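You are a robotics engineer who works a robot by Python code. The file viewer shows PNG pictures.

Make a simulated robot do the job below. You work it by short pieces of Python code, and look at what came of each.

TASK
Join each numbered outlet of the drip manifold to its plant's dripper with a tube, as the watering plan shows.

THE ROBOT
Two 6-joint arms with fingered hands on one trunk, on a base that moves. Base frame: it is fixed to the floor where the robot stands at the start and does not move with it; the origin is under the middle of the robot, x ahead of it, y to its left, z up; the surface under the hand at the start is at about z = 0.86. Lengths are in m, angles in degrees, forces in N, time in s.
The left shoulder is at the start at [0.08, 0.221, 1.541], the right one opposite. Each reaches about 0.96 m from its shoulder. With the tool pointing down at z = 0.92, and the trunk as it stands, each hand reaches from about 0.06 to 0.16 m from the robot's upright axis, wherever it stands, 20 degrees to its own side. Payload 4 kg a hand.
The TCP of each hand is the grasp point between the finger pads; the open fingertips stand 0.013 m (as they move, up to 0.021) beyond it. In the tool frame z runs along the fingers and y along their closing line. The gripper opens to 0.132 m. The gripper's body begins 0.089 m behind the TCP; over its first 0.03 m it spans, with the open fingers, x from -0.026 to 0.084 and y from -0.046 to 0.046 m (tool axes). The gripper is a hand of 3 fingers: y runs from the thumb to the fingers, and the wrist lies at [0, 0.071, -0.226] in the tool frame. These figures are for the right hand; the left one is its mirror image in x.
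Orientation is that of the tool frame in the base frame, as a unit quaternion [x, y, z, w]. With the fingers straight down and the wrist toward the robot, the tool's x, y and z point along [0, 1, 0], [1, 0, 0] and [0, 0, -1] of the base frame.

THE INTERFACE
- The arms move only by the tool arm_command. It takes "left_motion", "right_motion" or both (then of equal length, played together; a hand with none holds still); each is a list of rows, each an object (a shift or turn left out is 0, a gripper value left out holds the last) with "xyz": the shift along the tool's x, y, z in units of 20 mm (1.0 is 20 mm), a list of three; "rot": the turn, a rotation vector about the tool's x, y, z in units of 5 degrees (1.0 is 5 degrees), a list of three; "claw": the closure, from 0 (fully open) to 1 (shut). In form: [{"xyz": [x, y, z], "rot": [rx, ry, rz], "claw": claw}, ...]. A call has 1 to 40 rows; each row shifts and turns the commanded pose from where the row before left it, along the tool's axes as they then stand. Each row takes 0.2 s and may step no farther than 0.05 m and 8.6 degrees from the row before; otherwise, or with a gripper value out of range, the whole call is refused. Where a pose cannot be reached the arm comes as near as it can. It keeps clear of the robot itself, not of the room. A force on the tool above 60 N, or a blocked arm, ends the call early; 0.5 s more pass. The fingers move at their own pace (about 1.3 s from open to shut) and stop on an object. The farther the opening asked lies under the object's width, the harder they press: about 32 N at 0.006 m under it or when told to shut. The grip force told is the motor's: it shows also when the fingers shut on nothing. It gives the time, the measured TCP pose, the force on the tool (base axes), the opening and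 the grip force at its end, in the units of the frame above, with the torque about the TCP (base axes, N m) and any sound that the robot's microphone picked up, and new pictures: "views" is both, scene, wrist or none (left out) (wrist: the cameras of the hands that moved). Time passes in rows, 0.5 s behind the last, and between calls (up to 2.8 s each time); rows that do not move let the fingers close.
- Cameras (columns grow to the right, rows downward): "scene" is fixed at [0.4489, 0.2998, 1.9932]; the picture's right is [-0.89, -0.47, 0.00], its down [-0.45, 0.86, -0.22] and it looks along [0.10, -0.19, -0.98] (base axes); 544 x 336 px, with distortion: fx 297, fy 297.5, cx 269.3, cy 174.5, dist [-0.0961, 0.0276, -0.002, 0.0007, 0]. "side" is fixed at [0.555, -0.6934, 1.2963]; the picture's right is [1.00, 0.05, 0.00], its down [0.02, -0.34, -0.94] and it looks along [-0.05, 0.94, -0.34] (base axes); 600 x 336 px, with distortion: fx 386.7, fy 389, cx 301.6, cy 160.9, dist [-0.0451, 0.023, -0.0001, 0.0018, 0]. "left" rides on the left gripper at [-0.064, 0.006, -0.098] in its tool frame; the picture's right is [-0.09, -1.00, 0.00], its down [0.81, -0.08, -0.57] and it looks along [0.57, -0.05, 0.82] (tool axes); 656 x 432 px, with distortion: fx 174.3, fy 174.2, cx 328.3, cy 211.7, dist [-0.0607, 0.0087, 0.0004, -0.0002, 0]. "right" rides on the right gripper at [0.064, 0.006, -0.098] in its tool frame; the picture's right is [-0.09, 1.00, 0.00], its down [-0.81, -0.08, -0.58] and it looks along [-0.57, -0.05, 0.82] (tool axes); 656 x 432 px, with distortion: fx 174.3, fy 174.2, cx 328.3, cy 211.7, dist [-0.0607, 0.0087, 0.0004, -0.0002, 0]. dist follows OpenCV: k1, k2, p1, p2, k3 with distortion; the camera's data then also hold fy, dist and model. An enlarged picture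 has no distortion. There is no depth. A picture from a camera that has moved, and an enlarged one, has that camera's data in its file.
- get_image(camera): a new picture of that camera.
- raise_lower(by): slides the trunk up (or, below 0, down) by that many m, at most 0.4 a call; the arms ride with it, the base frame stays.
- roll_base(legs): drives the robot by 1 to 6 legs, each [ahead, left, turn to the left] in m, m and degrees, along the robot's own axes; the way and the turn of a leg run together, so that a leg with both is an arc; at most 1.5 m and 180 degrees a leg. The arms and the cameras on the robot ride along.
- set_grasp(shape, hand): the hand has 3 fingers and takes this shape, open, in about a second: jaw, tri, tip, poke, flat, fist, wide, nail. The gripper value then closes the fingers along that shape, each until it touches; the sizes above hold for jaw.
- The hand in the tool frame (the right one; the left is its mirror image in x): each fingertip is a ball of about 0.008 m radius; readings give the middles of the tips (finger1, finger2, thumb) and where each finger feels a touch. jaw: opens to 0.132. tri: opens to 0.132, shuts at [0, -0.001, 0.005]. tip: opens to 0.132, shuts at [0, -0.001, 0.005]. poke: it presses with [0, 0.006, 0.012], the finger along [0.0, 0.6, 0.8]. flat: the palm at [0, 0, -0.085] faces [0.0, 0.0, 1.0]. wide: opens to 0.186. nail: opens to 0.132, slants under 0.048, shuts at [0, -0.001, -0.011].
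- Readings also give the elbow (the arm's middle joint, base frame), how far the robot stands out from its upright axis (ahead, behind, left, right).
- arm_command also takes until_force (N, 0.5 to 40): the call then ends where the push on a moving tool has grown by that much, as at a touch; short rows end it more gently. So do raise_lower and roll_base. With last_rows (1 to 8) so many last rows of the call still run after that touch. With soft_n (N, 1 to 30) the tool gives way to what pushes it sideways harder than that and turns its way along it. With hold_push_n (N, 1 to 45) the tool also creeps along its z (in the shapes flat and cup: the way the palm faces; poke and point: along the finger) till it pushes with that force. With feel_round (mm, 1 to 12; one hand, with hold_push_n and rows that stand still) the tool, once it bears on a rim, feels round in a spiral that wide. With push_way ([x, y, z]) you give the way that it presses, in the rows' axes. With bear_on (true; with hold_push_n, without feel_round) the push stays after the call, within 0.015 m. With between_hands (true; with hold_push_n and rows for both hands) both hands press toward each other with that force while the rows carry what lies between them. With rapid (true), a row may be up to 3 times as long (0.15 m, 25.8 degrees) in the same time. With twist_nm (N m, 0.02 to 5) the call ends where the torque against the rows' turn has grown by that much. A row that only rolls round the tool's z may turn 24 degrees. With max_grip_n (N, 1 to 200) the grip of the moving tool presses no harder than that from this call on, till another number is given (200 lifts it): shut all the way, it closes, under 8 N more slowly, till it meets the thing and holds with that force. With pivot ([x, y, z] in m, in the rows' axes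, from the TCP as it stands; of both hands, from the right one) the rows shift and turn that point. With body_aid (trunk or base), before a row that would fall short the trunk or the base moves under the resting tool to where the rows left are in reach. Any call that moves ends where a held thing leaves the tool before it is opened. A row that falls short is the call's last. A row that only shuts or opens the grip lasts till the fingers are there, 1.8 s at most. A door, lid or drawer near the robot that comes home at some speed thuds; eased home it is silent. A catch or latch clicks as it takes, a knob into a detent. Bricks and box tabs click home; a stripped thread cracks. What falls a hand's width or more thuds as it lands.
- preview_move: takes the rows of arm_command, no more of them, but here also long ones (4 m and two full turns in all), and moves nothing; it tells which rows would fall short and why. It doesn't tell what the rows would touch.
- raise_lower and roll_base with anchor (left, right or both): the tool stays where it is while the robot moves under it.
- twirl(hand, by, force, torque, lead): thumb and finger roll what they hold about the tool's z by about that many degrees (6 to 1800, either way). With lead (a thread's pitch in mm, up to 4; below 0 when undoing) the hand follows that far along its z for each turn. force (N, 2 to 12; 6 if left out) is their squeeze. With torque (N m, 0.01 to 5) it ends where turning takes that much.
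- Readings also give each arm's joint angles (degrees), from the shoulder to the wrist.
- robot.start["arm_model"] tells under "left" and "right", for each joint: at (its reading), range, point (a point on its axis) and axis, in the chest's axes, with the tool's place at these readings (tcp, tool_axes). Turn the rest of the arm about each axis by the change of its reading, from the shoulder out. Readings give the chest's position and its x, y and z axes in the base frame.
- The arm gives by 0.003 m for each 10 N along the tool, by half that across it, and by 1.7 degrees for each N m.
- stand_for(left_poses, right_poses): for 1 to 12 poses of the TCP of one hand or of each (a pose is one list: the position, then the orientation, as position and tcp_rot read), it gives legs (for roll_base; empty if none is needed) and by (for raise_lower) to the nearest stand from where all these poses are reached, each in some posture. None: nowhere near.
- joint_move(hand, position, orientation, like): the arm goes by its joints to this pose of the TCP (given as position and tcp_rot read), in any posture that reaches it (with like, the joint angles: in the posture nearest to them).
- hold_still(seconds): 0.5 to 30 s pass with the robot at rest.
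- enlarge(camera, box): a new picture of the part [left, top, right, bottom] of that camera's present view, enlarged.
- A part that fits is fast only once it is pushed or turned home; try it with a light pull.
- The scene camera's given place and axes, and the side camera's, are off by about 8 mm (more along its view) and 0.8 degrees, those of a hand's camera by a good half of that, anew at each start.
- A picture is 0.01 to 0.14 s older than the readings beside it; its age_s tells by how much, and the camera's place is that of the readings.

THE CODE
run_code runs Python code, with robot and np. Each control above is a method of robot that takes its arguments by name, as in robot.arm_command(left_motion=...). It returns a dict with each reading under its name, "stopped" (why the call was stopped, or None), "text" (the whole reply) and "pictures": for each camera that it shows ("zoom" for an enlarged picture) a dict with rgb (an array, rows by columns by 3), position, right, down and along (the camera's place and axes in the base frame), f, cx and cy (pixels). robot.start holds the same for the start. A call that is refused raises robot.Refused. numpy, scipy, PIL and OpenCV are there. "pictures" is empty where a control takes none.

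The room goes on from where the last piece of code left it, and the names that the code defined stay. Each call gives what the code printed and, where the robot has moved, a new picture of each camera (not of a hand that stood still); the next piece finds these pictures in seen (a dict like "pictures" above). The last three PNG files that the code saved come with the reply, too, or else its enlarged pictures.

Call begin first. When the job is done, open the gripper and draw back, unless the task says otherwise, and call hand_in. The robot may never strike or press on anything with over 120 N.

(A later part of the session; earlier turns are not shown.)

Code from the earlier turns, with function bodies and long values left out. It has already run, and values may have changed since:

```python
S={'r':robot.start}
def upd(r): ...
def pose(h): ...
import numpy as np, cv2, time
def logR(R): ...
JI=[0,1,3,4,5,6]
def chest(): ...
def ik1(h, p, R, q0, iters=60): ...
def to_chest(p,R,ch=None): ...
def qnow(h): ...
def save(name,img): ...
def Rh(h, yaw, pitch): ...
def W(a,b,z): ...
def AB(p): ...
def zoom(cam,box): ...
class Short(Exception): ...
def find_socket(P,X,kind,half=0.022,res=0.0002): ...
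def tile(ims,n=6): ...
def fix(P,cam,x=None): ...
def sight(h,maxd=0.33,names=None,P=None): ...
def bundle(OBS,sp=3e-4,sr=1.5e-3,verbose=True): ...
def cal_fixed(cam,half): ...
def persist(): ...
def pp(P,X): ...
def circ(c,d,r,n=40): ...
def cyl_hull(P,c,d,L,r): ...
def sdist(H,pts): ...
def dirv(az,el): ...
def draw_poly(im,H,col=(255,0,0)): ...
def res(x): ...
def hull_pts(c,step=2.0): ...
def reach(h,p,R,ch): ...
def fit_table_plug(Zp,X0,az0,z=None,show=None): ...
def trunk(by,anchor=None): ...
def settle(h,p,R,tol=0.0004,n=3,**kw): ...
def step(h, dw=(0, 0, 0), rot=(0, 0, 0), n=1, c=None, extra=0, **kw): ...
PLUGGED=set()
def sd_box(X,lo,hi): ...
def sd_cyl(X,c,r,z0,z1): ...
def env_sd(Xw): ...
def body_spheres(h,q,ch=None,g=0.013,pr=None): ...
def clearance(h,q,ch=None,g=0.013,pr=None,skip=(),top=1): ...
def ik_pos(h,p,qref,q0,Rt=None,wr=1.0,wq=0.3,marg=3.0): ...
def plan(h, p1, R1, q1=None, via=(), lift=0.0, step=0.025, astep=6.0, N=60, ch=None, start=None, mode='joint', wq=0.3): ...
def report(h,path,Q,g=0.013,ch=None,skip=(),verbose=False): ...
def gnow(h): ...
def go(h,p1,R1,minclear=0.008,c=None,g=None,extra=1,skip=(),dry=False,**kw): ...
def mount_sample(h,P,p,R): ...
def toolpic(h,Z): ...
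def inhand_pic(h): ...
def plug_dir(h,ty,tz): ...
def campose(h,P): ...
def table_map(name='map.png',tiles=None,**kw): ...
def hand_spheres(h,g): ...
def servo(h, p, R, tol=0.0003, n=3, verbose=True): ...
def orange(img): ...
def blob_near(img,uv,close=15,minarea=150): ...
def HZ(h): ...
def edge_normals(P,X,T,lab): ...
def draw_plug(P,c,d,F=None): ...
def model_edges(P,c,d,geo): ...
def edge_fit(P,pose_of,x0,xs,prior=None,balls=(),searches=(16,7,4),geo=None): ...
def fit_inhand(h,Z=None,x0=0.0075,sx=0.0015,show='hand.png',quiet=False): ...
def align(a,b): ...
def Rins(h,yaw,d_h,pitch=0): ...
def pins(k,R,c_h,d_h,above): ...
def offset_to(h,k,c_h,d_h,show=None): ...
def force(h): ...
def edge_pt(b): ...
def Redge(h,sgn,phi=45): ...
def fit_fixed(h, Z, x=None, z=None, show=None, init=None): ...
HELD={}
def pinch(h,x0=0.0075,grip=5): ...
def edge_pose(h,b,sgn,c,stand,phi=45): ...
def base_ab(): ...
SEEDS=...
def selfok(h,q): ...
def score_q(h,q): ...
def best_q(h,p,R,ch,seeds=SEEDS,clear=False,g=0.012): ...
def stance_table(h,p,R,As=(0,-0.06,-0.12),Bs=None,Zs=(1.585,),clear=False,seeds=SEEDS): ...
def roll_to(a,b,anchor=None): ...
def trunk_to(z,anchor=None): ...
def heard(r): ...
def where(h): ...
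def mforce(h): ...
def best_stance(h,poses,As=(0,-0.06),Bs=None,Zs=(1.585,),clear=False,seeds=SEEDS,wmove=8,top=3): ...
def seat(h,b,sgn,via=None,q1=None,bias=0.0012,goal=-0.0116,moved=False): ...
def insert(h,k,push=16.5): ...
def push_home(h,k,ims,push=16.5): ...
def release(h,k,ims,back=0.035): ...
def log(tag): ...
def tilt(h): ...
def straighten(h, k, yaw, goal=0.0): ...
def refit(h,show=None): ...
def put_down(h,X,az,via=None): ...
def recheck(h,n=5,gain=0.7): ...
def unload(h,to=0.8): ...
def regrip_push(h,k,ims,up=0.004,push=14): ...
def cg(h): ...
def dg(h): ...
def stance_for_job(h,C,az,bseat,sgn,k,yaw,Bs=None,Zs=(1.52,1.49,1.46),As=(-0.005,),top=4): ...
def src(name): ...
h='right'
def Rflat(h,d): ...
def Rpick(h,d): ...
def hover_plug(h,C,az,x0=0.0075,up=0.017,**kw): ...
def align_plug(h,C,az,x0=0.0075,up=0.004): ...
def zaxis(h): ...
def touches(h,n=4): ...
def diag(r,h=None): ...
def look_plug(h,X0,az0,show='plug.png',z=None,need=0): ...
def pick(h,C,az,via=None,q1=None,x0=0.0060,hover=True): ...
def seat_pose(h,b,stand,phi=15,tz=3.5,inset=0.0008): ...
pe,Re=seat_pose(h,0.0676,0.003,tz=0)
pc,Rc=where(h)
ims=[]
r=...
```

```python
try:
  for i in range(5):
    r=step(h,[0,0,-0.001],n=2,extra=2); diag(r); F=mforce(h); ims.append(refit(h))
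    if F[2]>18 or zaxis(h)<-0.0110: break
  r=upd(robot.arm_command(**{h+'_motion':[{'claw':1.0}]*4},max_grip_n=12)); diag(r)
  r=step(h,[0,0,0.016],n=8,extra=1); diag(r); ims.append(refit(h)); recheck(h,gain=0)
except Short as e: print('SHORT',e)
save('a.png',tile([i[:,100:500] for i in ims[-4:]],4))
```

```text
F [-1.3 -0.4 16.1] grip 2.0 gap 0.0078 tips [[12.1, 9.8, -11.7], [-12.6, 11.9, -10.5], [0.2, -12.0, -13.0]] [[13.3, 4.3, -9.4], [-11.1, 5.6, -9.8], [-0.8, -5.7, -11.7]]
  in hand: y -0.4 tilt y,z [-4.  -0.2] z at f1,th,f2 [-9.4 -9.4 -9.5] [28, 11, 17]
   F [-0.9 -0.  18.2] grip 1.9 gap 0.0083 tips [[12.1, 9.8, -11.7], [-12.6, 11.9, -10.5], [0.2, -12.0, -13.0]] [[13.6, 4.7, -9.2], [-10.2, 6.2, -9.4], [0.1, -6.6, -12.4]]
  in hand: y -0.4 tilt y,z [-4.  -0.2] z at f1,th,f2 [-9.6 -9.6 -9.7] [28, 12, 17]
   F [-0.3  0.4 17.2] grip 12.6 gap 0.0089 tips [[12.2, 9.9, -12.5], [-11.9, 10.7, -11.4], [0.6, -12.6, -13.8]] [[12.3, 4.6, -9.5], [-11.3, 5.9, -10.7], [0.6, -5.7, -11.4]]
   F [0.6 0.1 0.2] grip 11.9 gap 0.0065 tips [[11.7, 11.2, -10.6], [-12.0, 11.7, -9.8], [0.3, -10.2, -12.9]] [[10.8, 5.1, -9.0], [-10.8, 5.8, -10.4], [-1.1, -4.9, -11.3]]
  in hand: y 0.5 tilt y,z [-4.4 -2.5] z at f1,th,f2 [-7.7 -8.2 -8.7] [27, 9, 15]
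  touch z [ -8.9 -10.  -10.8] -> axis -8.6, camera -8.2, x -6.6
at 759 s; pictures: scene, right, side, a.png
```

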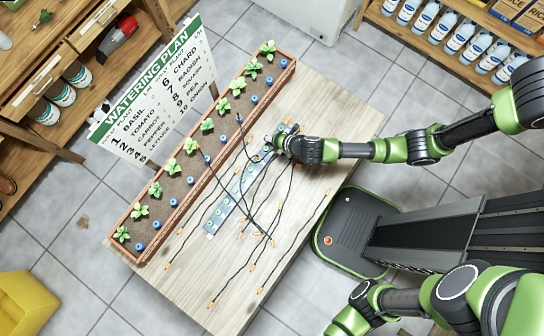

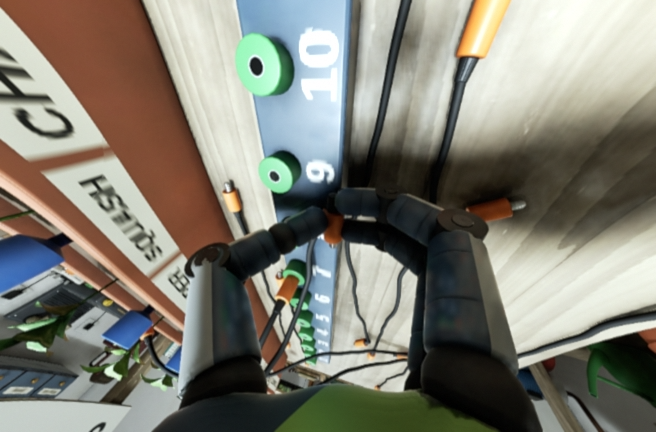

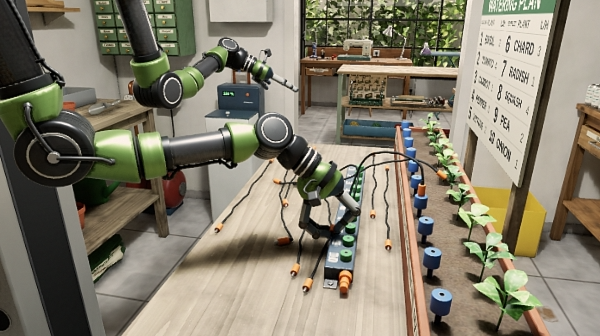

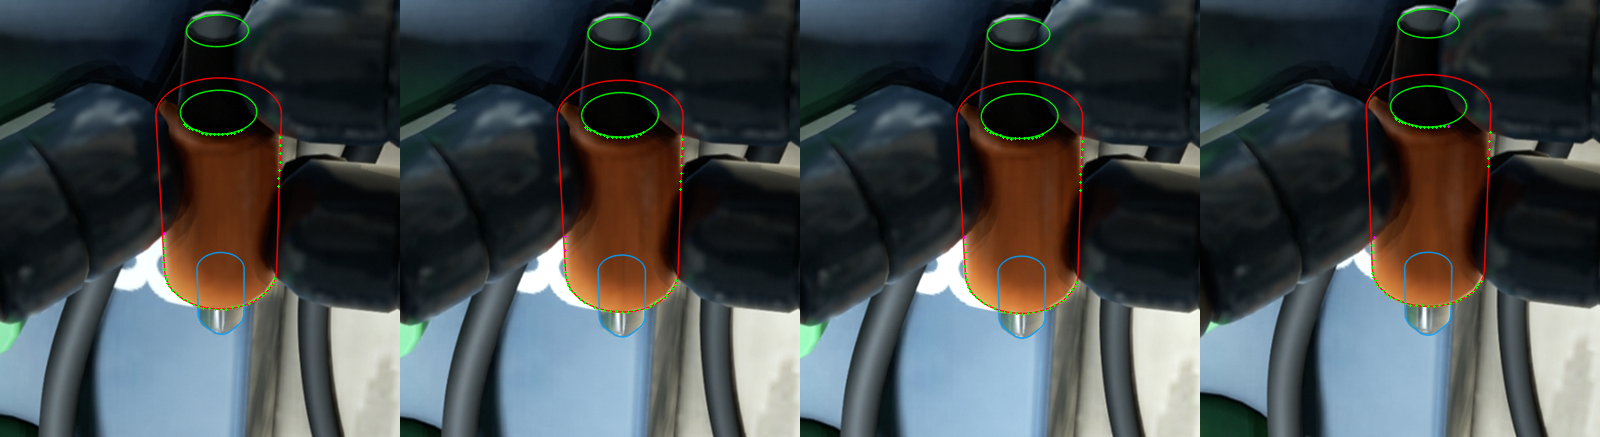

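```python
ims=[]
pe,Re=seat_pose(h,0.0676,0.002,phi=22,tz=2,inset=-0.0027); pc,Rc=where(h); print(np.round(AB(pe-pc)*1000,1)); step(h,pe-pc,np.degrees(logR(Re@Rc.T)),extra=1); ims.append(refit(h))
zt=Redge(h,1,12)[:,2]; low=False
try:
  for i in range(16):
    r=step(h,zt*0.001,n=2,extra=2); F=mforce(h)
    if F[2]<3: continue
    if not low: r=upd(robot.arm_command(**{h+'_motion':[{'claw':1.0}]*3},max_grip_n=2.0)); low=True
    diag(r); ims.append(refit(h))
    if F[2]>16 or zaxis(h)<-0.0112: break
except Short as e: print('SHORT',e)
save('a.png',tile([i[:,100:500] for i in ims[:1]+ims[-3:]],4))
```

```text
[-2.5  0.9 -2.1]
  in hand: y 0.5 tilt y,z [-4.6 -2.6] z at f1,th,f2 [-7.6 -8.2 -8.7] [27, 8, 15]
   F [-0.3 -0.9  3.6] grip 2.6 gap 0.0065 tips [[11.9, 10.5, -10.6], [-12.0, 11.7, -9.8], [-0.3, -11.8, -11.4]] [[11.0, 4.9, -8.8], [-10.5, 5.8, -10.2], [-0.2, -4.9, -10.9]]
  in hand: y 0.2 tilt y,z [-4.2 -0.5] z at f1,th,f2 [-7.9 -8.1 -8.2] [27, 11, 16]
   F [-0.5 -0.4  5.1] grip 1.7 gap 0.0064 tips [[11.9, 10.5, -10.6], [-12.0, 11.7, -9.8], [-0.3, -11.8, -11.4]] [[11.3, 3.7, -10.6], [-10.8, 5.6, -8.6], [0.0, -6.0, -10.6]]
  in hand: y 0.0 tilt y,z [-3.6  1.5] z at f1,th,f2 [-8.3 -8.  -7.7] [26, 11, 15]
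   F [-0.5  0.7  6.6] grip 1.3 gap 0.0067 tips [[11.9, 10.5, -10.6], [-12.0, 11.7, -9.8], [0.2, -12.7, -12.1]] [[11.2, 4.1, -10.6], [-10.4, 6.2, -8.7], [0.0, -5.6, -10.6]]
  in hand: y -0.3 tilt y,z [-3.6  1.7] z at f1,th,f2 [-8.9 -8.6 -8.2] [27, 13, 15]
   F [ 0.  -0.8  7.4] grip 2.1 gap 0.0072 tips [[11.9, 10.5, -10.6], [-12.0, 11.7, -9.8], [0.2, -12.7, -12.1]] [[10.5, 3.7, -9.3], [-10.9, 6.4, -9.2], [-0.3, -5.5, -11.6]]
  in hand: y -0.4 tilt y,z [-3.7  1.6] z at f1,th,f2 [-9.  -8.7 -8.4] [28, 12, 15]
   F [-1.6 -0.2  9.7] grip 2.0 gap 0.0073 tips [[11.9, 10.5, -10.6], [-11.3, 11.3, -11.2], [0.2, -12.7, -12.1]] [[11.0, 4.0, -10.3], [-10.9, 5.9, -9.8], [0.0, -6.5, -11.2]]
  in hand: y -0.4 tilt y,z [-3.8  1.8] z at f1,th,f2 [-9.8 -9.4 -9. ] [27, 12, 14]
   F [0.6 0.7 9. ] grip 2.6 gap 0.0073 tips [[11.9, 10.5, -10.6], [-11.3, 11.3, -11.2], [0.2, -12.7, -12.1]] [[11.5, 3.7, -10.1], [-11.3, 4.4, -9.5], [-0.4, -7.1, -10.0]]
  in hand: y -0.8 tilt y,z [-3.8  1.8] z at f1,th,f2 [-10.4 -10.   -9.6] [28, 13, 16]
   F [ 0.2  0.4 11. ] grip 2.0 gap 0.0075 tips [[11.9, 10.5, -10.6], [-11.3, 11.3, -11.2], [0.2, -12.7, -12.1]] [[14.0, 4.3, -6.9], [-10.7, 5.4, -9.8], [0.0, -7.5, -10.9]]
  in hand: y -0.8 tilt y,z [-3.8  1.8] z at f1,th,f2 [-10.9 -10.5 -10.2] [28, 14, 18]
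   F [-0.1  0.5 11.9] grip 2.3 gap 0.0076 tips [[11.9, 10.5, -10.6], [-11.3, 11.3, -11.2], [0.2, -12.7, -12.1]] [[13.8, 5.3, -6.7], [-10.8, 5.7, -9.8], [0.3, -7.2, -10.8]]
  in hand: y -0.8 tilt y,z [-3.8  1.8] z at f1,th,f2 [-11.1 -10.7 -10.4] [29, 14, 18]
   F [ 0.5  0.  12.7] grip 2.5 gap 0.0082 tips [[11.9, 10.5, -10.6], [-11.3, 11.3, -11.2], [0.2, -12.7, -12.1]] [[14.0, 4.6, -6.1], [-10.7, 4.9, -9.9], [-0.2, -7.0, -12.5]]
  in hand: y -0.8 tilt y,z [-3.8  1.9] z at f1,th,f2 [-11.6 -11.2 -10.8] [29, 13, 18]
   F [-0.4  0.1 13.1] grip 2.3 gap 0.0083 tips [[11.9, 10.5, -10.6], [-11.3, 11.3, -11.2], [-0.3, -12.8, -13.0]] [[15.5, 4.4, -5.1], [-11.3, 4.7, -10.9], [0.2, -7.0, -11.8]]
  in hand: y -0.7 tilt y,z [-3.8  1.9] z at f1,th,f2 [-11.8 -11.4 -11. ] [29, 13, 18]
at 772 s; pictures: scene, right, side, a.png
```

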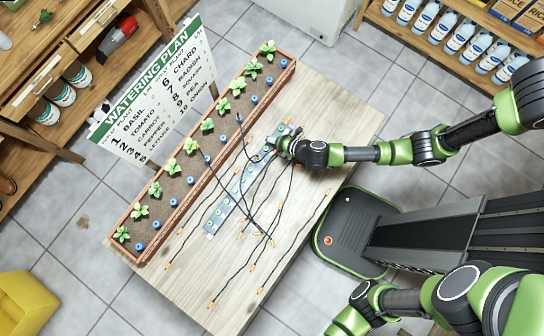

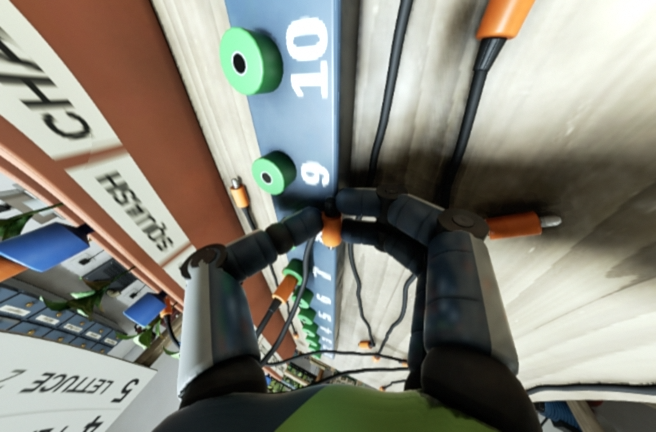

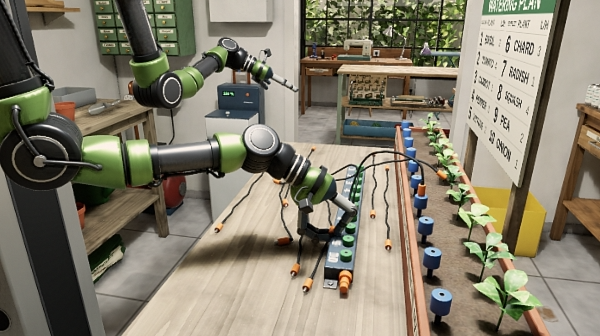

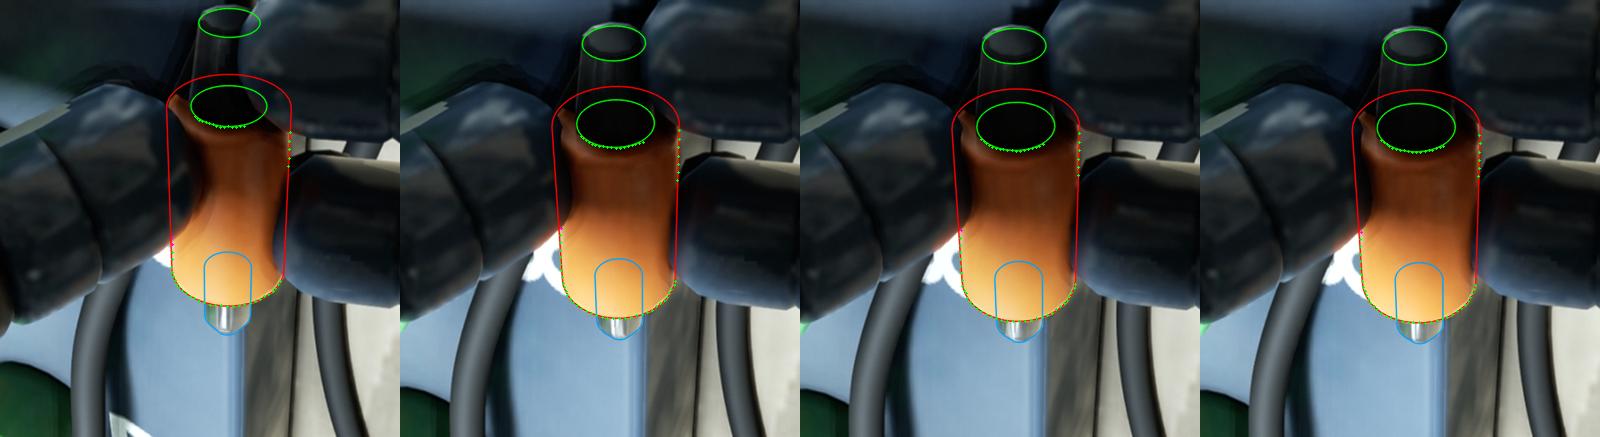

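```python
try:
  r=step(h,zt*0.001,n=2,extra=2); diag(r); ims.append(refit(h))
  r=upd(robot.arm_command(**{h+'_motion':[{'claw':1.0}]*4},max_grip_n=12)); diag(r)
  r=step(h,-zt*0.016,n=8,extra=1); diag(r); ims.append(refit(h)); recheck(h,gain=0)
except Short as e: print('SHORT',e)
save('a.png',tile([i[:,100:500] for i in ims[-2:]],2))
c,d=HELD[h]; Ri=Rins(h,-10,d); pi=pins('o8',Ri,c,d,0.016); print(np.round(AB(pi),3))
path,Q=go(h,pi,Ri,via=[W(.555,.06,.95),W(.575,.085,.965)],q1=None,step=0.012,astep=5,N=90,dry=True)
```

```text
F [-1.1 -0.7 13.5] grip 2.6 gap 0.0087 tips [[11.9, 10.5, -10.6], [-11.7, 12.0, -9.9], [-0.3, -12.8, -13.0]] [[16.3, 6.5, -4.3], [-11.8, 5.6, -12.3], [0.7, -6.6, -13.0]]
  in hand: y -0.4 tilt y,z [-3.7  1.7] z at f1,th,f2 [-13.1 -12.8 -12.4] [29, 16, 18]
   F [-1.1 -0.9 12.6] grip 11.9 gap 0.0087 tips [[12.1, 11.1, -11.3], [-11.4, 10.8, -10.6], [-0.3, -11.0, -13.6]] [[15.6, 4.6, -7.2], [-10.8, 6.1, -12.0], [-1.8, -6.5, -14.2]]
   F [-0.5 -0.4  0.6] grip 11.9 gap 0.0064 tips [[12.4, 10.7, -10.6], [-12.0, 11.9, -10.5], [0.0, -11.7, -12.8]] [[11.3, 5.5, -12.5], [-11.2, 6.3, -11.8], [-0.3, -5.4, -12.9]]
  in hand: y 0.5 tilt y,z [-5.4  1.6] z at f1,th,f2 [-13.3 -12.9 -12.6] [29, 13, 18]
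  touch z [-11.9 -11.9 -12.9] -> axis -13.2, camera -12.9, x -6.6
[0.622 0.093 0.947]
[0.575 0.067 0.893] z [ 0.37 -0.02 -0.93] [-29   3  87 135  42  54] (0.0064, 'manifold', 'tip')
[0.573 0.066 0.899] z [ 0.42 -0.07 -0.9 ] [-31   3  87 128  42  56] (0.0122, 'manifold', 'tip')
[0.571 0.065 0.905] z [ 0.47 -0.13 -0.88] [-33   2  87 122  43  58] (0.0177, 'manifold', 'tip')
[0.569 0.065 0.912] z [ 0.51 -0.18 -0.84] [-35   1  87 116  43  60] (0.0226, 'manifold', 'tip')
[0.567 0.064 0.918] z [ 0.55 -0.23 -0.8 ] [-36   1  87 110  44  61] (0.0276, 'manifold', 'tip')
[0.564 0.063 0.924] z [ 0.6  -0.27 -0.76] [-38   0  87 104  44  63] (0.0325, 'manifold', 'tip')
[0.563 0.063 0.928] z [ 0.63 -0.29 -0.72] [-39   0  86 100  44  63] (0.0362, 'manifold', 'tip')
[0.561 0.062 0.933] z [ 0.66 -0.32 -0.68] [-40  -1  86  96  44  64] (0.0399, 'manifold', 'tip')
[0.559 0.061 0.938] z [ 0.69 -0.34 -0.64] [-40  -2  86  92  43  65] (0.0437, 'manifold', 'tip')
[0.558 0.061 0.942] z [ 0.72 -0.35 -0.6 ] [-41  -2  86  88  43  65] (0.0475, 'manifold', 'tip')
[0.556 0.06  0.947] z [ 0.75 -0.36 -0.56] [-41  -3  85  84  43  66] (0.0512, 'manifold', 'dist')
[0.556 0.061 0.951] z [ 0.77 -0.37 -0.51] [-42  -3  85  80  42  66] (0.0528, 'manifold', 'dj')
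[0.559 0.065 0.953] z [ 0.8  -0.38 -0.47] [-42  -3  83  76  41  67] (0.0506, 'manifold', 'dj')
[0.561 0.068 0.955] z [ 0.82 -0.38 -0.43] [-42  -2  82  72  40  67] (0.0486, 'manifold', 'dj')
[0.564 0.072 0.957] z [ 0.84 -0.37 -0.39] [-41  -2  81  68  38  68] (0.047, 'manifold', 'dj')
[0.567 0.075 0.959] z [ 0.86 -0.37 -0.35] [-41  -2  79  64  37  69] (0.0458, 'manifold', 'dj')
[0.57  0.078 0.961] z [ 0.88 -0.36 -0.31] [-41  -2  78  60  36  70] (0.0451, 'manifold', 'dj')
[0.573 0.082 0.963] z [ 0.9  -0.34 -0.28] [-40  -2  78  55  34  70] (0.045, 'manifold', 'dj')
[0.576 0.085 0.965] z [ 0.91 -0.33 -0.24] [-39  -2  77  51  32  71] (0.0449, 'manifold', 'dj')
[0.58  0.086 0.963] z [ 0.93 -0.31 -0.21] [-38  -1  76  46  31  73] (0.0419, 'manifold', 'dj')
[0.586 0.087 0.961] z [ 0.94 -0.29 -0.18] [-37  -1  74  39  28  75] (0.039, 'manifold', 'dj')
[0.592 0.088 0.958] z [ 0.95 -0.27 -0.14] [-35  -1  73  32  26  78] (0.0329, 'po7', 'dj')
[0.598 0.089 0.956] z [ 0.96 -0.25 -0.12] [-34   0  72  25  23  80] (0.0259, 'po7', 'dj')
[0.604 0.09  0.954] z [ 0.97 -0.23 -0.09] [-32   0  71  18  21  82] (0.0189, 'po7', 'dj')
[0.61  0.091 0.951] z [ 0.98 -0.21 -0.07] [-31   1  69  11  19  85] (0.0121, 'po7', 'dj')
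[0.616 0.092 0.949] z [ 0.98 -0.19 -0.05] [-30   2  68   4  17  87] (0.006, 'po7', 'dj')
[0.622 0.093 0.947] z [ 0.98 -0.17 -0.03] [-29   2  67  -3  15  89] (0.0016, 'po7', 'dj')
rows 26 start (0.0064, 'manifold', 'tip') min (0.0016, 'po7', 'dj') at 26 end (0.0016, 'po7', 'dj') margin 36 q [-29   2  67  -3  15  89]
every row is in reach
right fingertips at the last pose, as now bent (base frame): [[0.617, -0.001, 0.961], [0.617, -0.005, 0.937], [0.619, 0.021, 0.947]]
at 778 s; pictures: scene, right, side, a.png
```

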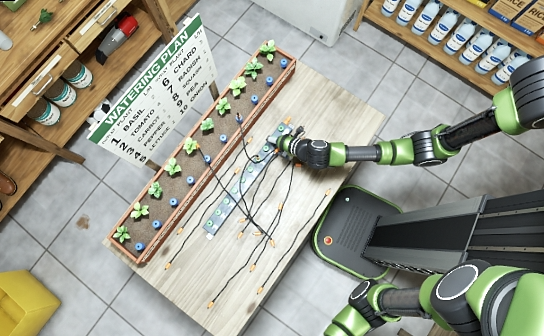

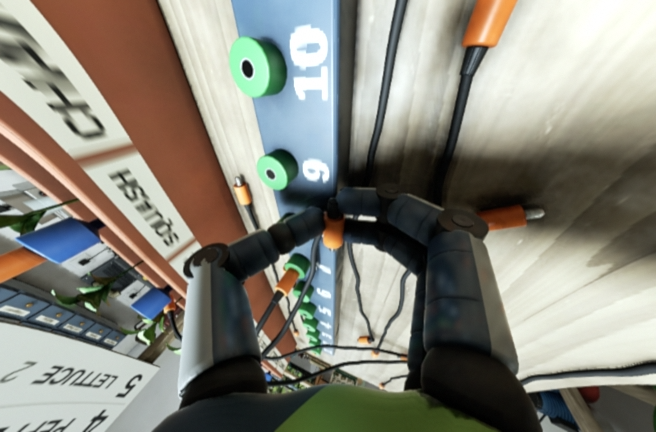

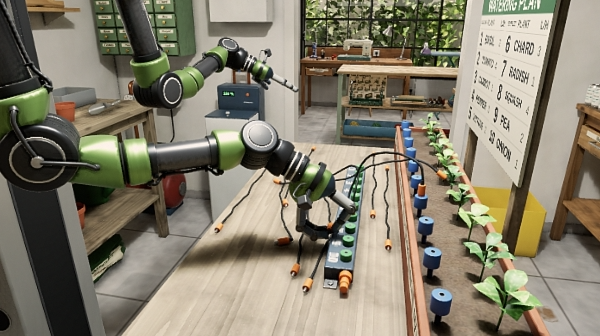

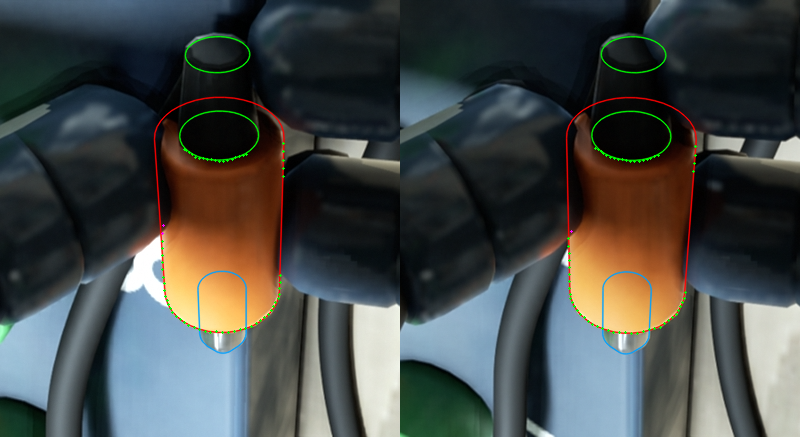

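```python
for yaw in (-16,-12,-8,-4,0,4):
    Ri=Rins(h,yaw,d); out=[]
    for ab in (0.016,-0.006):
        p=pins('o8',Ri,c,d,ab); q,e=ik1(h,*to_chest(p,Ri,chest()),Q[-1])
        out.append([x for x in clearance(h,q,None,0.007,(p,Ri),top=5) if x[1]!='o8'][:4])
    print(yaw,np.round(q[JI]).astype(int)); print('   ',out[0]); print('   ',out[1])
```

```text
-16 [-32   7  57  22  22  67]
    [(0.0018, 'po7', 'mid'), (0.0242, 'o9', 'dj'), (0.0279, 'o7', 'mj'), (0.0367, 'manifold', 'tip')]
    [(-0.0007, 'po7', 'mid'), (0.0033, 'o9', 'dj'), (0.0072, 'o7', 'mid'), (0.0147, 'manifold', 'tip')]
-12 [-30   6  59   6  21  82]
    [(0.005, 'po7', 'mid'), (0.0241, 'o9', 'dj'), (0.0293, 'o7', 'mj'), (0.0367, 'manifold', 'tip')]
    [(0.0025, 'po7', 'mid'), (0.0029, 'o9', 'dj'), (0.0084, 'o7', 'mid'), (0.0147, 'manifold', 'tip')]
-8 [-27   5  60 -12  21  98]
    [(0.0066, 'po7', 'dj'), (0.024, 'o9', 'dj'), (0.0302, 'o7', 'mid'), (0.0367, 'manifold', 'tip')]
    [(0.0028, 'o9', 'dj'), (0.0041, 'po7', 'dj'), (0.01, 'o7', 'dj'), (0.0147, 'manifold', 'tip')]
-4 [-25   4  61 -29  23 113]
    [(0.0082, 'po7', 'dj'), (0.024, 'o9', 'dj'), (0.0311, 'o7', 'dj'), (0.0367, 'manifold', 'tip')]
    [(0.0029, 'o9', 'dj'), (0.0057, 'po7', 'dj'), (0.0108, 'o7', 'dj'), (0.0147, 'manifold', 'tip')]
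0 [-23   4  61 -42  26 125]
    [(0.01, 'po7', 'dj'), (0.0242, 'o9', 'dj'), (0.0317, 'o7', 'dj'), (0.0367, 'manifold', 'tip')]
    [(0.0025, 'o9', 'mid'), (0.0075, 'po7', 'dj'), (0.0118, 'o7', 'dj'), (0.0147, 'manifold', 'tip')]
4 [-20   4  61 -52  30 133]
    [(0.012, 'po7', 'dj'), (0.0244, 'o9', 'dj'), (0.0323, 'o7', 'dj'), (0.0351, 'table', 'wrist')]
    [(0.0024, 'o9', 'mid'), (0.0095, 'po7', 'dj'), (0.013, 'o7', 'dj'), (0.0147, 'manifold', 'tip')]
at 778 s; pictures: none, as the robot has not moved
```

```python
Ri=Rins(h,-3,d); pi=pins('o8',Ri,c,d,0.020)
try:
    go(h,pi,Ri,via=[W(.555,.06,.95),W(.585,.088,.968)],step=0.012,astep=3.5,N=90,minclear=0.004)
    im=refit(h); diag(S['r']); save('hand.png',im)
    save('a.png',zoom('side',[280,130,440,290])['rgb'])
except Short as e: print('SHORT',e)
```

```text
rows 44 start (0.0064, 'manifold', 'tip') min (0.0055, 'po7', 'dj') at 44 end (0.0055, 'po7', 'dj') margin 25 q [-25   1  70 139 -18 -55]
  in hand: y 0.5 tilt y,z [-5.6  1.8] z at f1,th,f2 [-13.3 -12.9 -12.5] [27, 12, 21]
   F [-0.5  0.5  0.3] grip 11.8 gap 0.0064 tips [[12.4, 10.7, -10.6], [-12.0, 11.9, -10.5], [0.0, -11.7, -12.8]] [[11.5, 4.8, -11.9], [-11.4, 5.5, -12.3], [-1.1, -5.3, -13.1]]
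at 787 s; pictures: scene, right, side, hand.png, a.png
```

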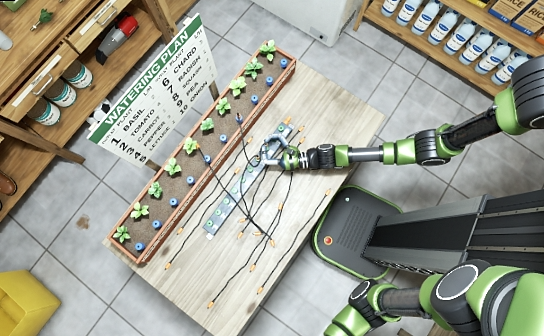

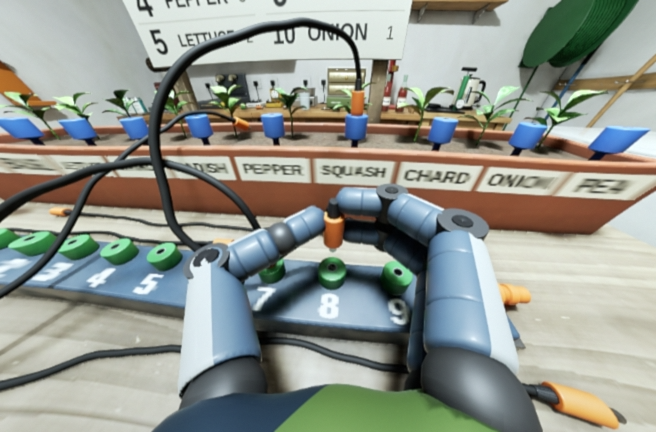

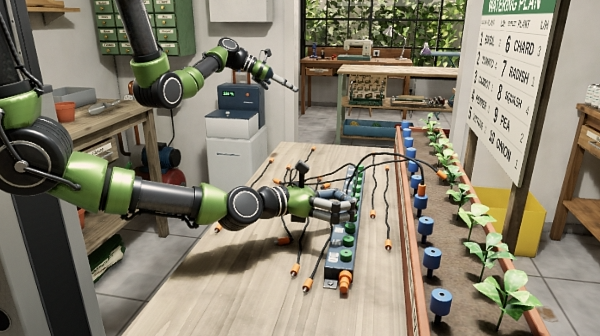

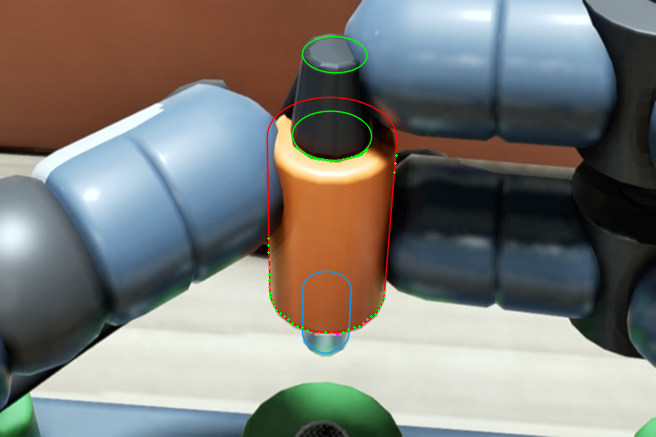

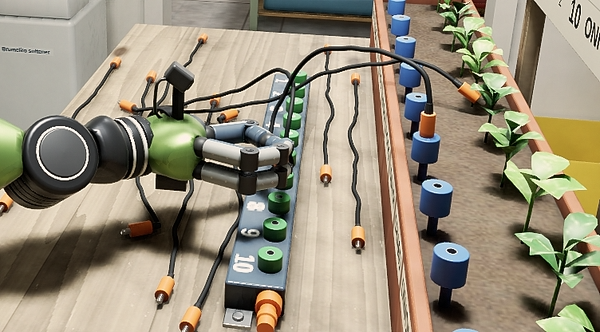

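```python
try:
    ims=insert(h,'o8'); diag(S['r'])
except Short as e: print('SHORT',e)
print(np.round(qnow(h)[JI]))
```

```text
hole-tip (a,b,z) mm [  0.91   0.13 -21.21] hole-known [-0.4 -1.3] rad 4.02 rms 0.03 ok lean [0.1 0.4]
  hole-tip (a,b,z) mm [-1.34 -0.18 -7.01] hole-known [ 0.66 -0.89] rad 4.05 rms 0.05 ok lean [ 0.  -0.4]
  hole-tip (a,b,z) mm [-0.52 -0.42 -6.29] hole-known [ 0.61 -0.9 ] rad 4.39 rms 0.38 BAD lean [ 0.  -0.5]
  first touch: depth 1.8 mm [-0.5, -0.2, 0.6] [0.02, 0.0, 0.02] []
   F [-0.1 -0.5  0. ] grip 12.8 gap 0.0065 tips [[12.4, 10.7, -10.6], [-12.0, 11.9, -10.5], [0.0, -11.2, -13.2]] [[10.9, 6.4, -11.8], [-11.3, 6.9, -12.0], [-0.1, -5.4, -13.5]]
[-25.   3.  64. 146. -22. -63.]
at 792 s; pictures: scene, right, side, ins.png
```

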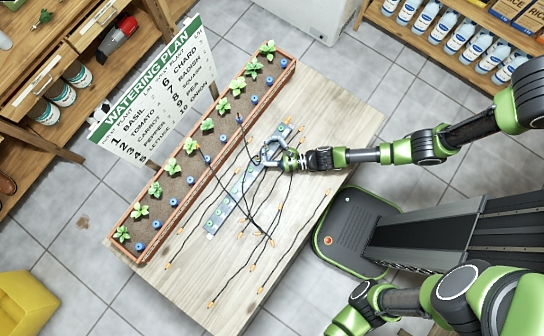

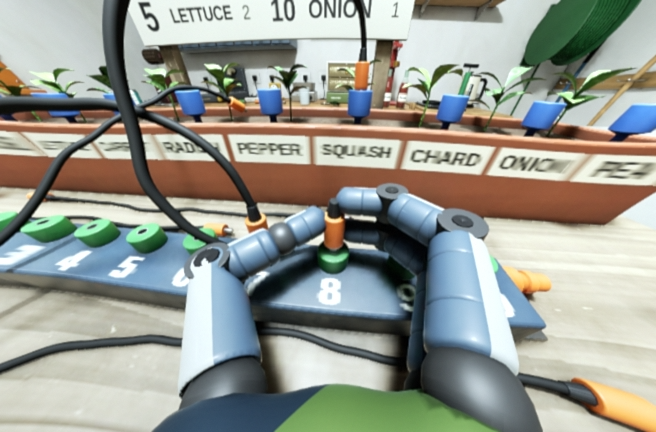

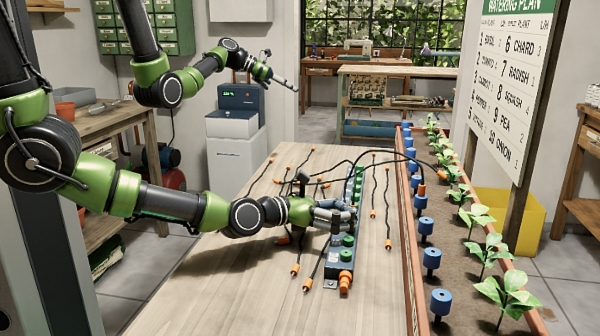

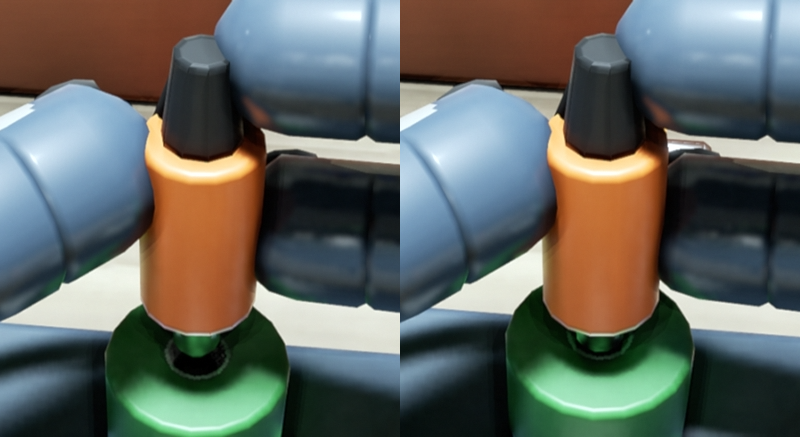

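```python
try:
    ok=push_home(h,'o8',ims); print(ok); diag(S['r'])
except Short as e: print('SHORT',e)
```

```text
pushed: depth 9.2 mm [-1.5, -2.4, 5.4] [0.0, 0.03, 0.01] ['heard: snap'] stopped in row 20 (right hand): the force on the tool changed by as mu
True
   F [0.2 0.3 0.4] grip 19.9 gap 0.0067 tips [[12.5, 12.1, -11.1], [-12.5, 12.7, -9.8], [0.4, -10.1, -14.0]] [[11.4, 6.0, -13.4], [-10.9, 7.9, -10.8], [0.2, -4.0, -14.3]]
at 797 s; pictures: scene, right, side, ins.png
```

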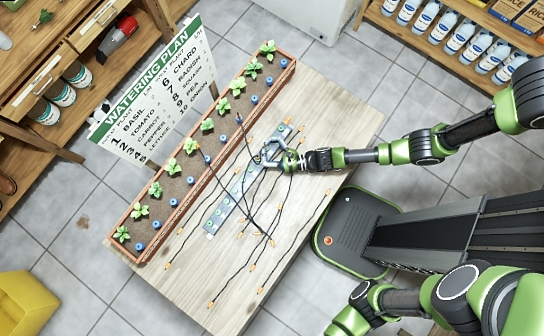

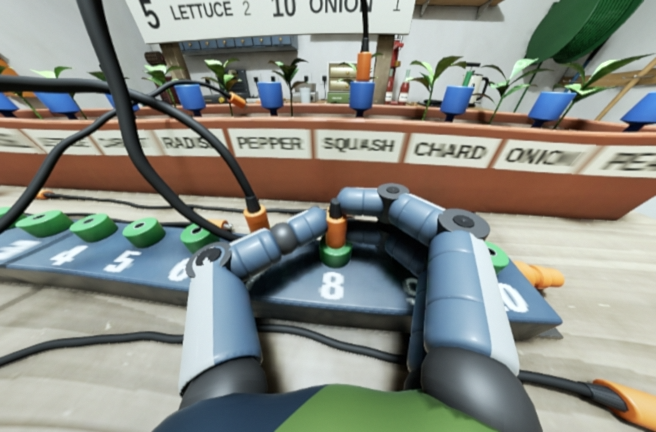

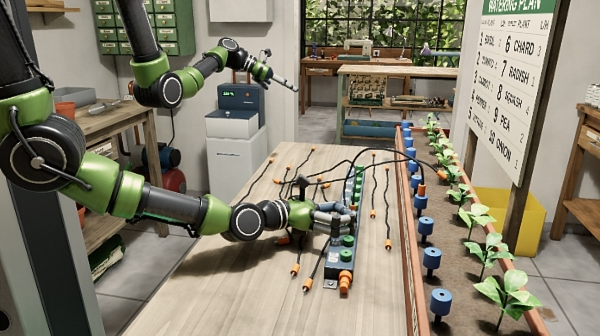

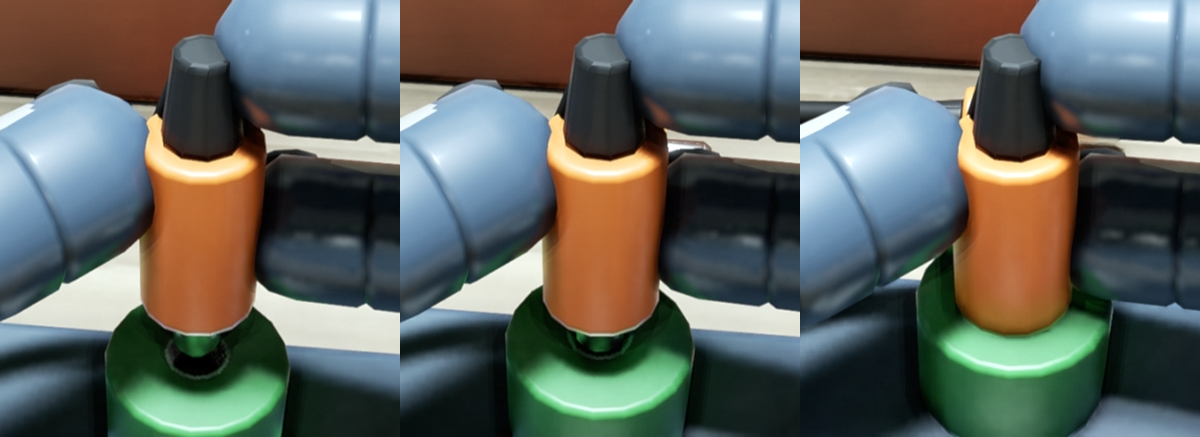

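```python
try:
    release(h,'o8',ims)
    go(h,W(.54,.06,1.0),Rh(h,-10,20),via=[W(.56,.085,.95)],minclear=0.004)
    go(h,W(.58,-.33,1.06),Rh(h,-20,45),via=[W(.53,-.05,1.06)])
except Short as e: print('SHORT',e)
table_map(); print(PLUGGED)
```

```text
pull [ 1.13  1.96 -3.24] []
  after [0.1, -0.2, -0.1] None []
rows 21 start (0.0151, 'o9', 'dj') min (0.0173, 'o9', 'dj') at 1 end (0.0875, 'po8', 'tip') margin 17 q [-32 -14 105   0 -15 104]
rows 20 start (0.0888, 'po8', 'tip') min (0.0991, 'po8', 'tip') at 1 end (0.1684, 'planter', 'dj') margin 19 q [ 39  -2 116  52 -87  65]
{'o8', 'd7', 'o7'}
at 812 s; pictures: scene, right, side, ins.png, map.png
```

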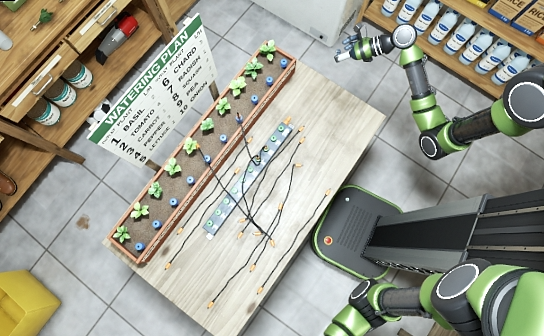

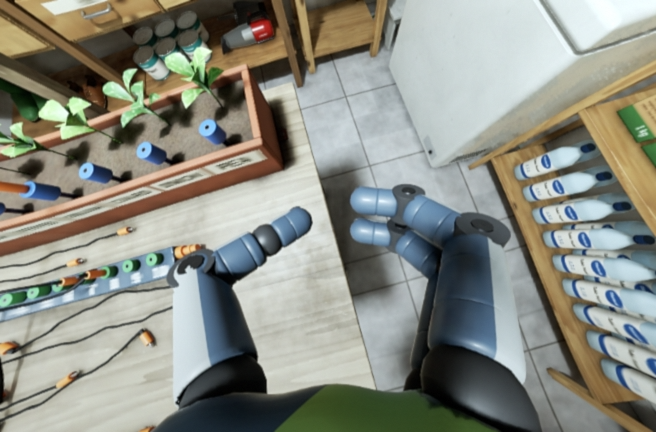

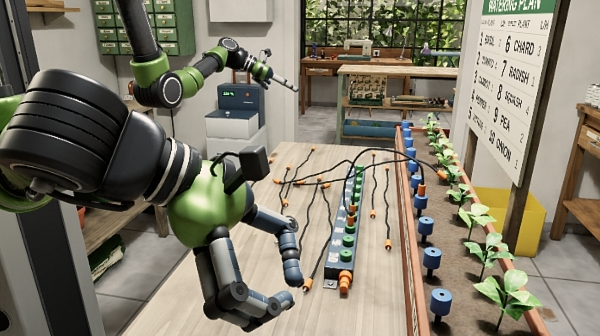

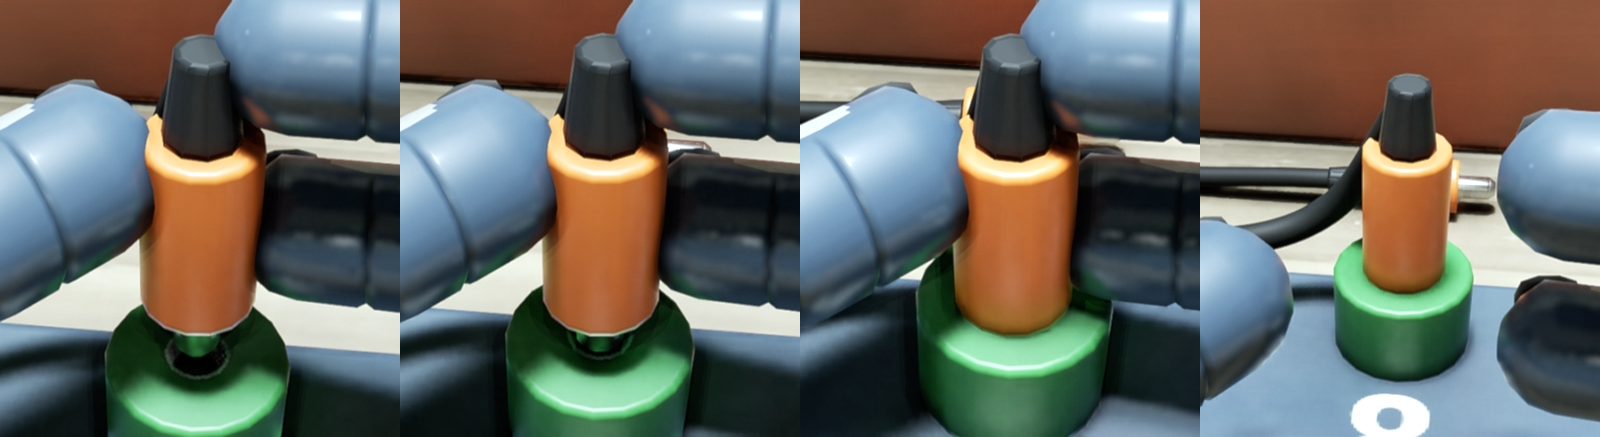

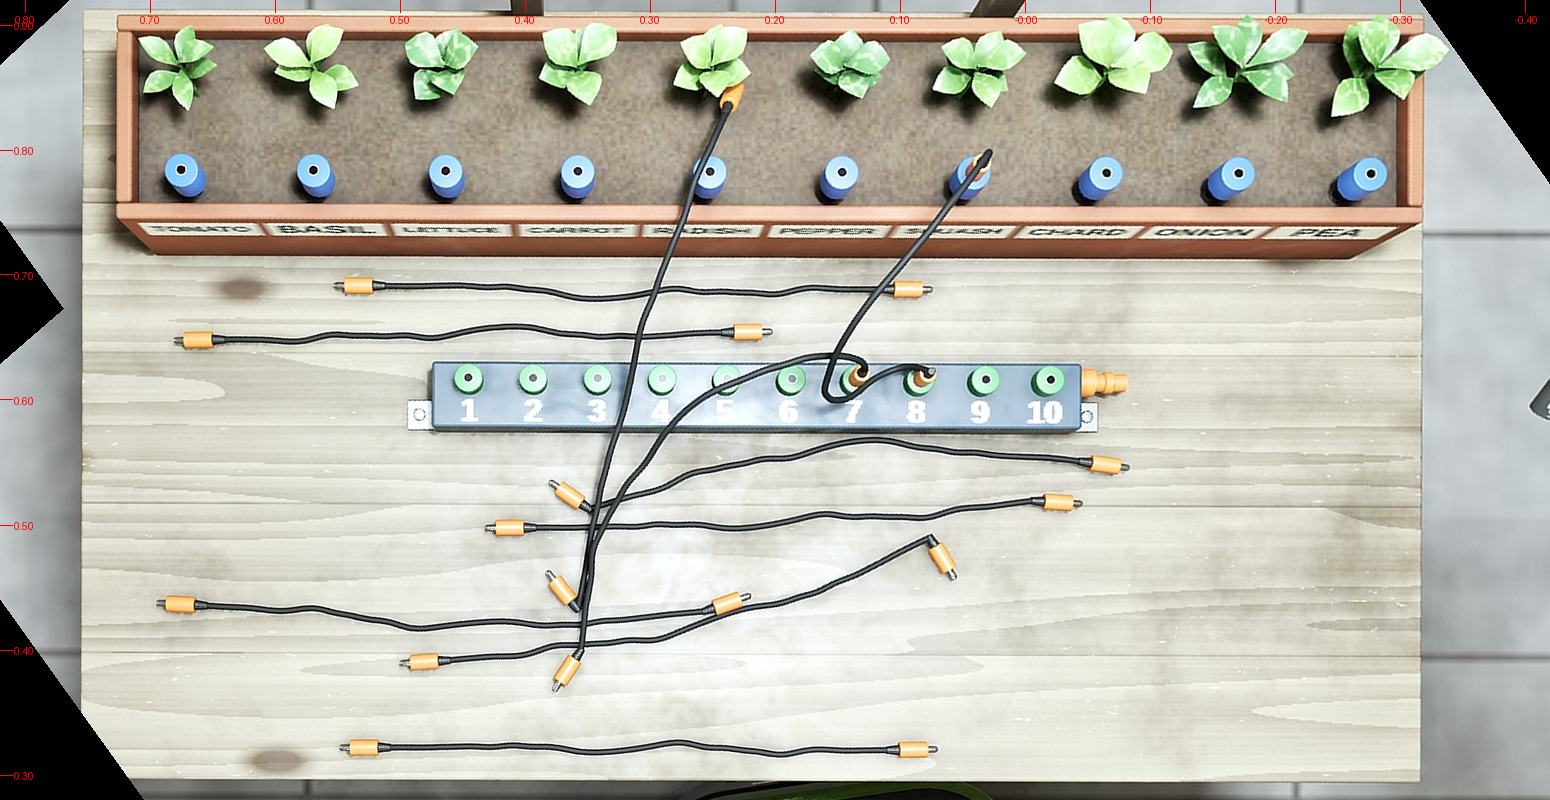

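```python
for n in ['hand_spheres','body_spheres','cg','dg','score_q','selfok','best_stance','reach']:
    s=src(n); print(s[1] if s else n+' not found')
print(SEEDS, JI)
print(np.round(AB(pose('left')[0]),3), np.round(qnow('left')[JI]))
```

```text
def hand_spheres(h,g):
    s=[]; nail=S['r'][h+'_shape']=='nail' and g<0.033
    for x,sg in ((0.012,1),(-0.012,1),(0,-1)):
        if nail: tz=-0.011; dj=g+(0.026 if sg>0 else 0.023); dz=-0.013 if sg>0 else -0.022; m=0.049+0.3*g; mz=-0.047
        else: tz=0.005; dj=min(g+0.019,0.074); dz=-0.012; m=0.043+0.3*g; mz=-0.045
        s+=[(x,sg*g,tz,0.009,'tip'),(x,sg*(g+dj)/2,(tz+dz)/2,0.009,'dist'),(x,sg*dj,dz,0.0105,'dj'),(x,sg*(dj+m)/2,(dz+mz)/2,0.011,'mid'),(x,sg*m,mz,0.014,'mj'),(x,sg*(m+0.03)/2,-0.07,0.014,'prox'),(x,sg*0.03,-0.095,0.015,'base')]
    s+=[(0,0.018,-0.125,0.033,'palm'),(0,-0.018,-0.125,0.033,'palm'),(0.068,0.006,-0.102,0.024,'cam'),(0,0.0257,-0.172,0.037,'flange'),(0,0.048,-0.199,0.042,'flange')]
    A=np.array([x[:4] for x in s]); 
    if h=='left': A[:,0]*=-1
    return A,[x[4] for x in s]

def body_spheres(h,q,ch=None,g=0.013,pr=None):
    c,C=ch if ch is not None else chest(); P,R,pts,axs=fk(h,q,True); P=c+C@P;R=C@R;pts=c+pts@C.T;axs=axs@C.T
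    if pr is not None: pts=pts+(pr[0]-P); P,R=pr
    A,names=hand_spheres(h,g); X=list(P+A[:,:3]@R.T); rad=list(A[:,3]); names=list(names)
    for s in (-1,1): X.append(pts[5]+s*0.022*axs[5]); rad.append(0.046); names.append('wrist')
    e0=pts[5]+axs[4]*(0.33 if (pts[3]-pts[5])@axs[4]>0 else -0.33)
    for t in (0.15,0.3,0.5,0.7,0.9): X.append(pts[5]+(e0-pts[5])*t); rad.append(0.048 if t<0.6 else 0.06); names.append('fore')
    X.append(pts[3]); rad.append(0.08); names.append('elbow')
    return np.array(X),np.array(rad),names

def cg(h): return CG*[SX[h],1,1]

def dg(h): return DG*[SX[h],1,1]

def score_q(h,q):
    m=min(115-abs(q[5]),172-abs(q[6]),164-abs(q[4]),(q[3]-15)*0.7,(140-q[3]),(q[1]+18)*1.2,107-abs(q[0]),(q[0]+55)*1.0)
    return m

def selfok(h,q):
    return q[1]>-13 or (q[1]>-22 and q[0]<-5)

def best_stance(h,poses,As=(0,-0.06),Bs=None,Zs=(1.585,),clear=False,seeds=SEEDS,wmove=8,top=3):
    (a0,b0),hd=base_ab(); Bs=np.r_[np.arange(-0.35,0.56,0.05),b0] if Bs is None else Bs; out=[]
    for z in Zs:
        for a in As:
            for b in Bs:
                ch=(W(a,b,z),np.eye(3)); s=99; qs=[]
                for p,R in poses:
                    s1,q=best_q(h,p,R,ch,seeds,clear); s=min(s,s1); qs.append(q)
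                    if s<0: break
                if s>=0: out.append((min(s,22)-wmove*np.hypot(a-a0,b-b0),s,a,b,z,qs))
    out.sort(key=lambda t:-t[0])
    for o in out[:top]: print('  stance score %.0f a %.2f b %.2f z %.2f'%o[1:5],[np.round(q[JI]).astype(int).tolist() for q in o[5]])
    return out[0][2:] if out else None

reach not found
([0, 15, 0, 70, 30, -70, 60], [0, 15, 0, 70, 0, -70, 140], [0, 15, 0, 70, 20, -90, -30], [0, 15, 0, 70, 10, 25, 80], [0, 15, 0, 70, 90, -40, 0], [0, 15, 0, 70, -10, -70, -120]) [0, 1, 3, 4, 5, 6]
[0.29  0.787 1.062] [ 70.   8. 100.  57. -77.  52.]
at 812 s; pictures: none, as the robot has not moved
```

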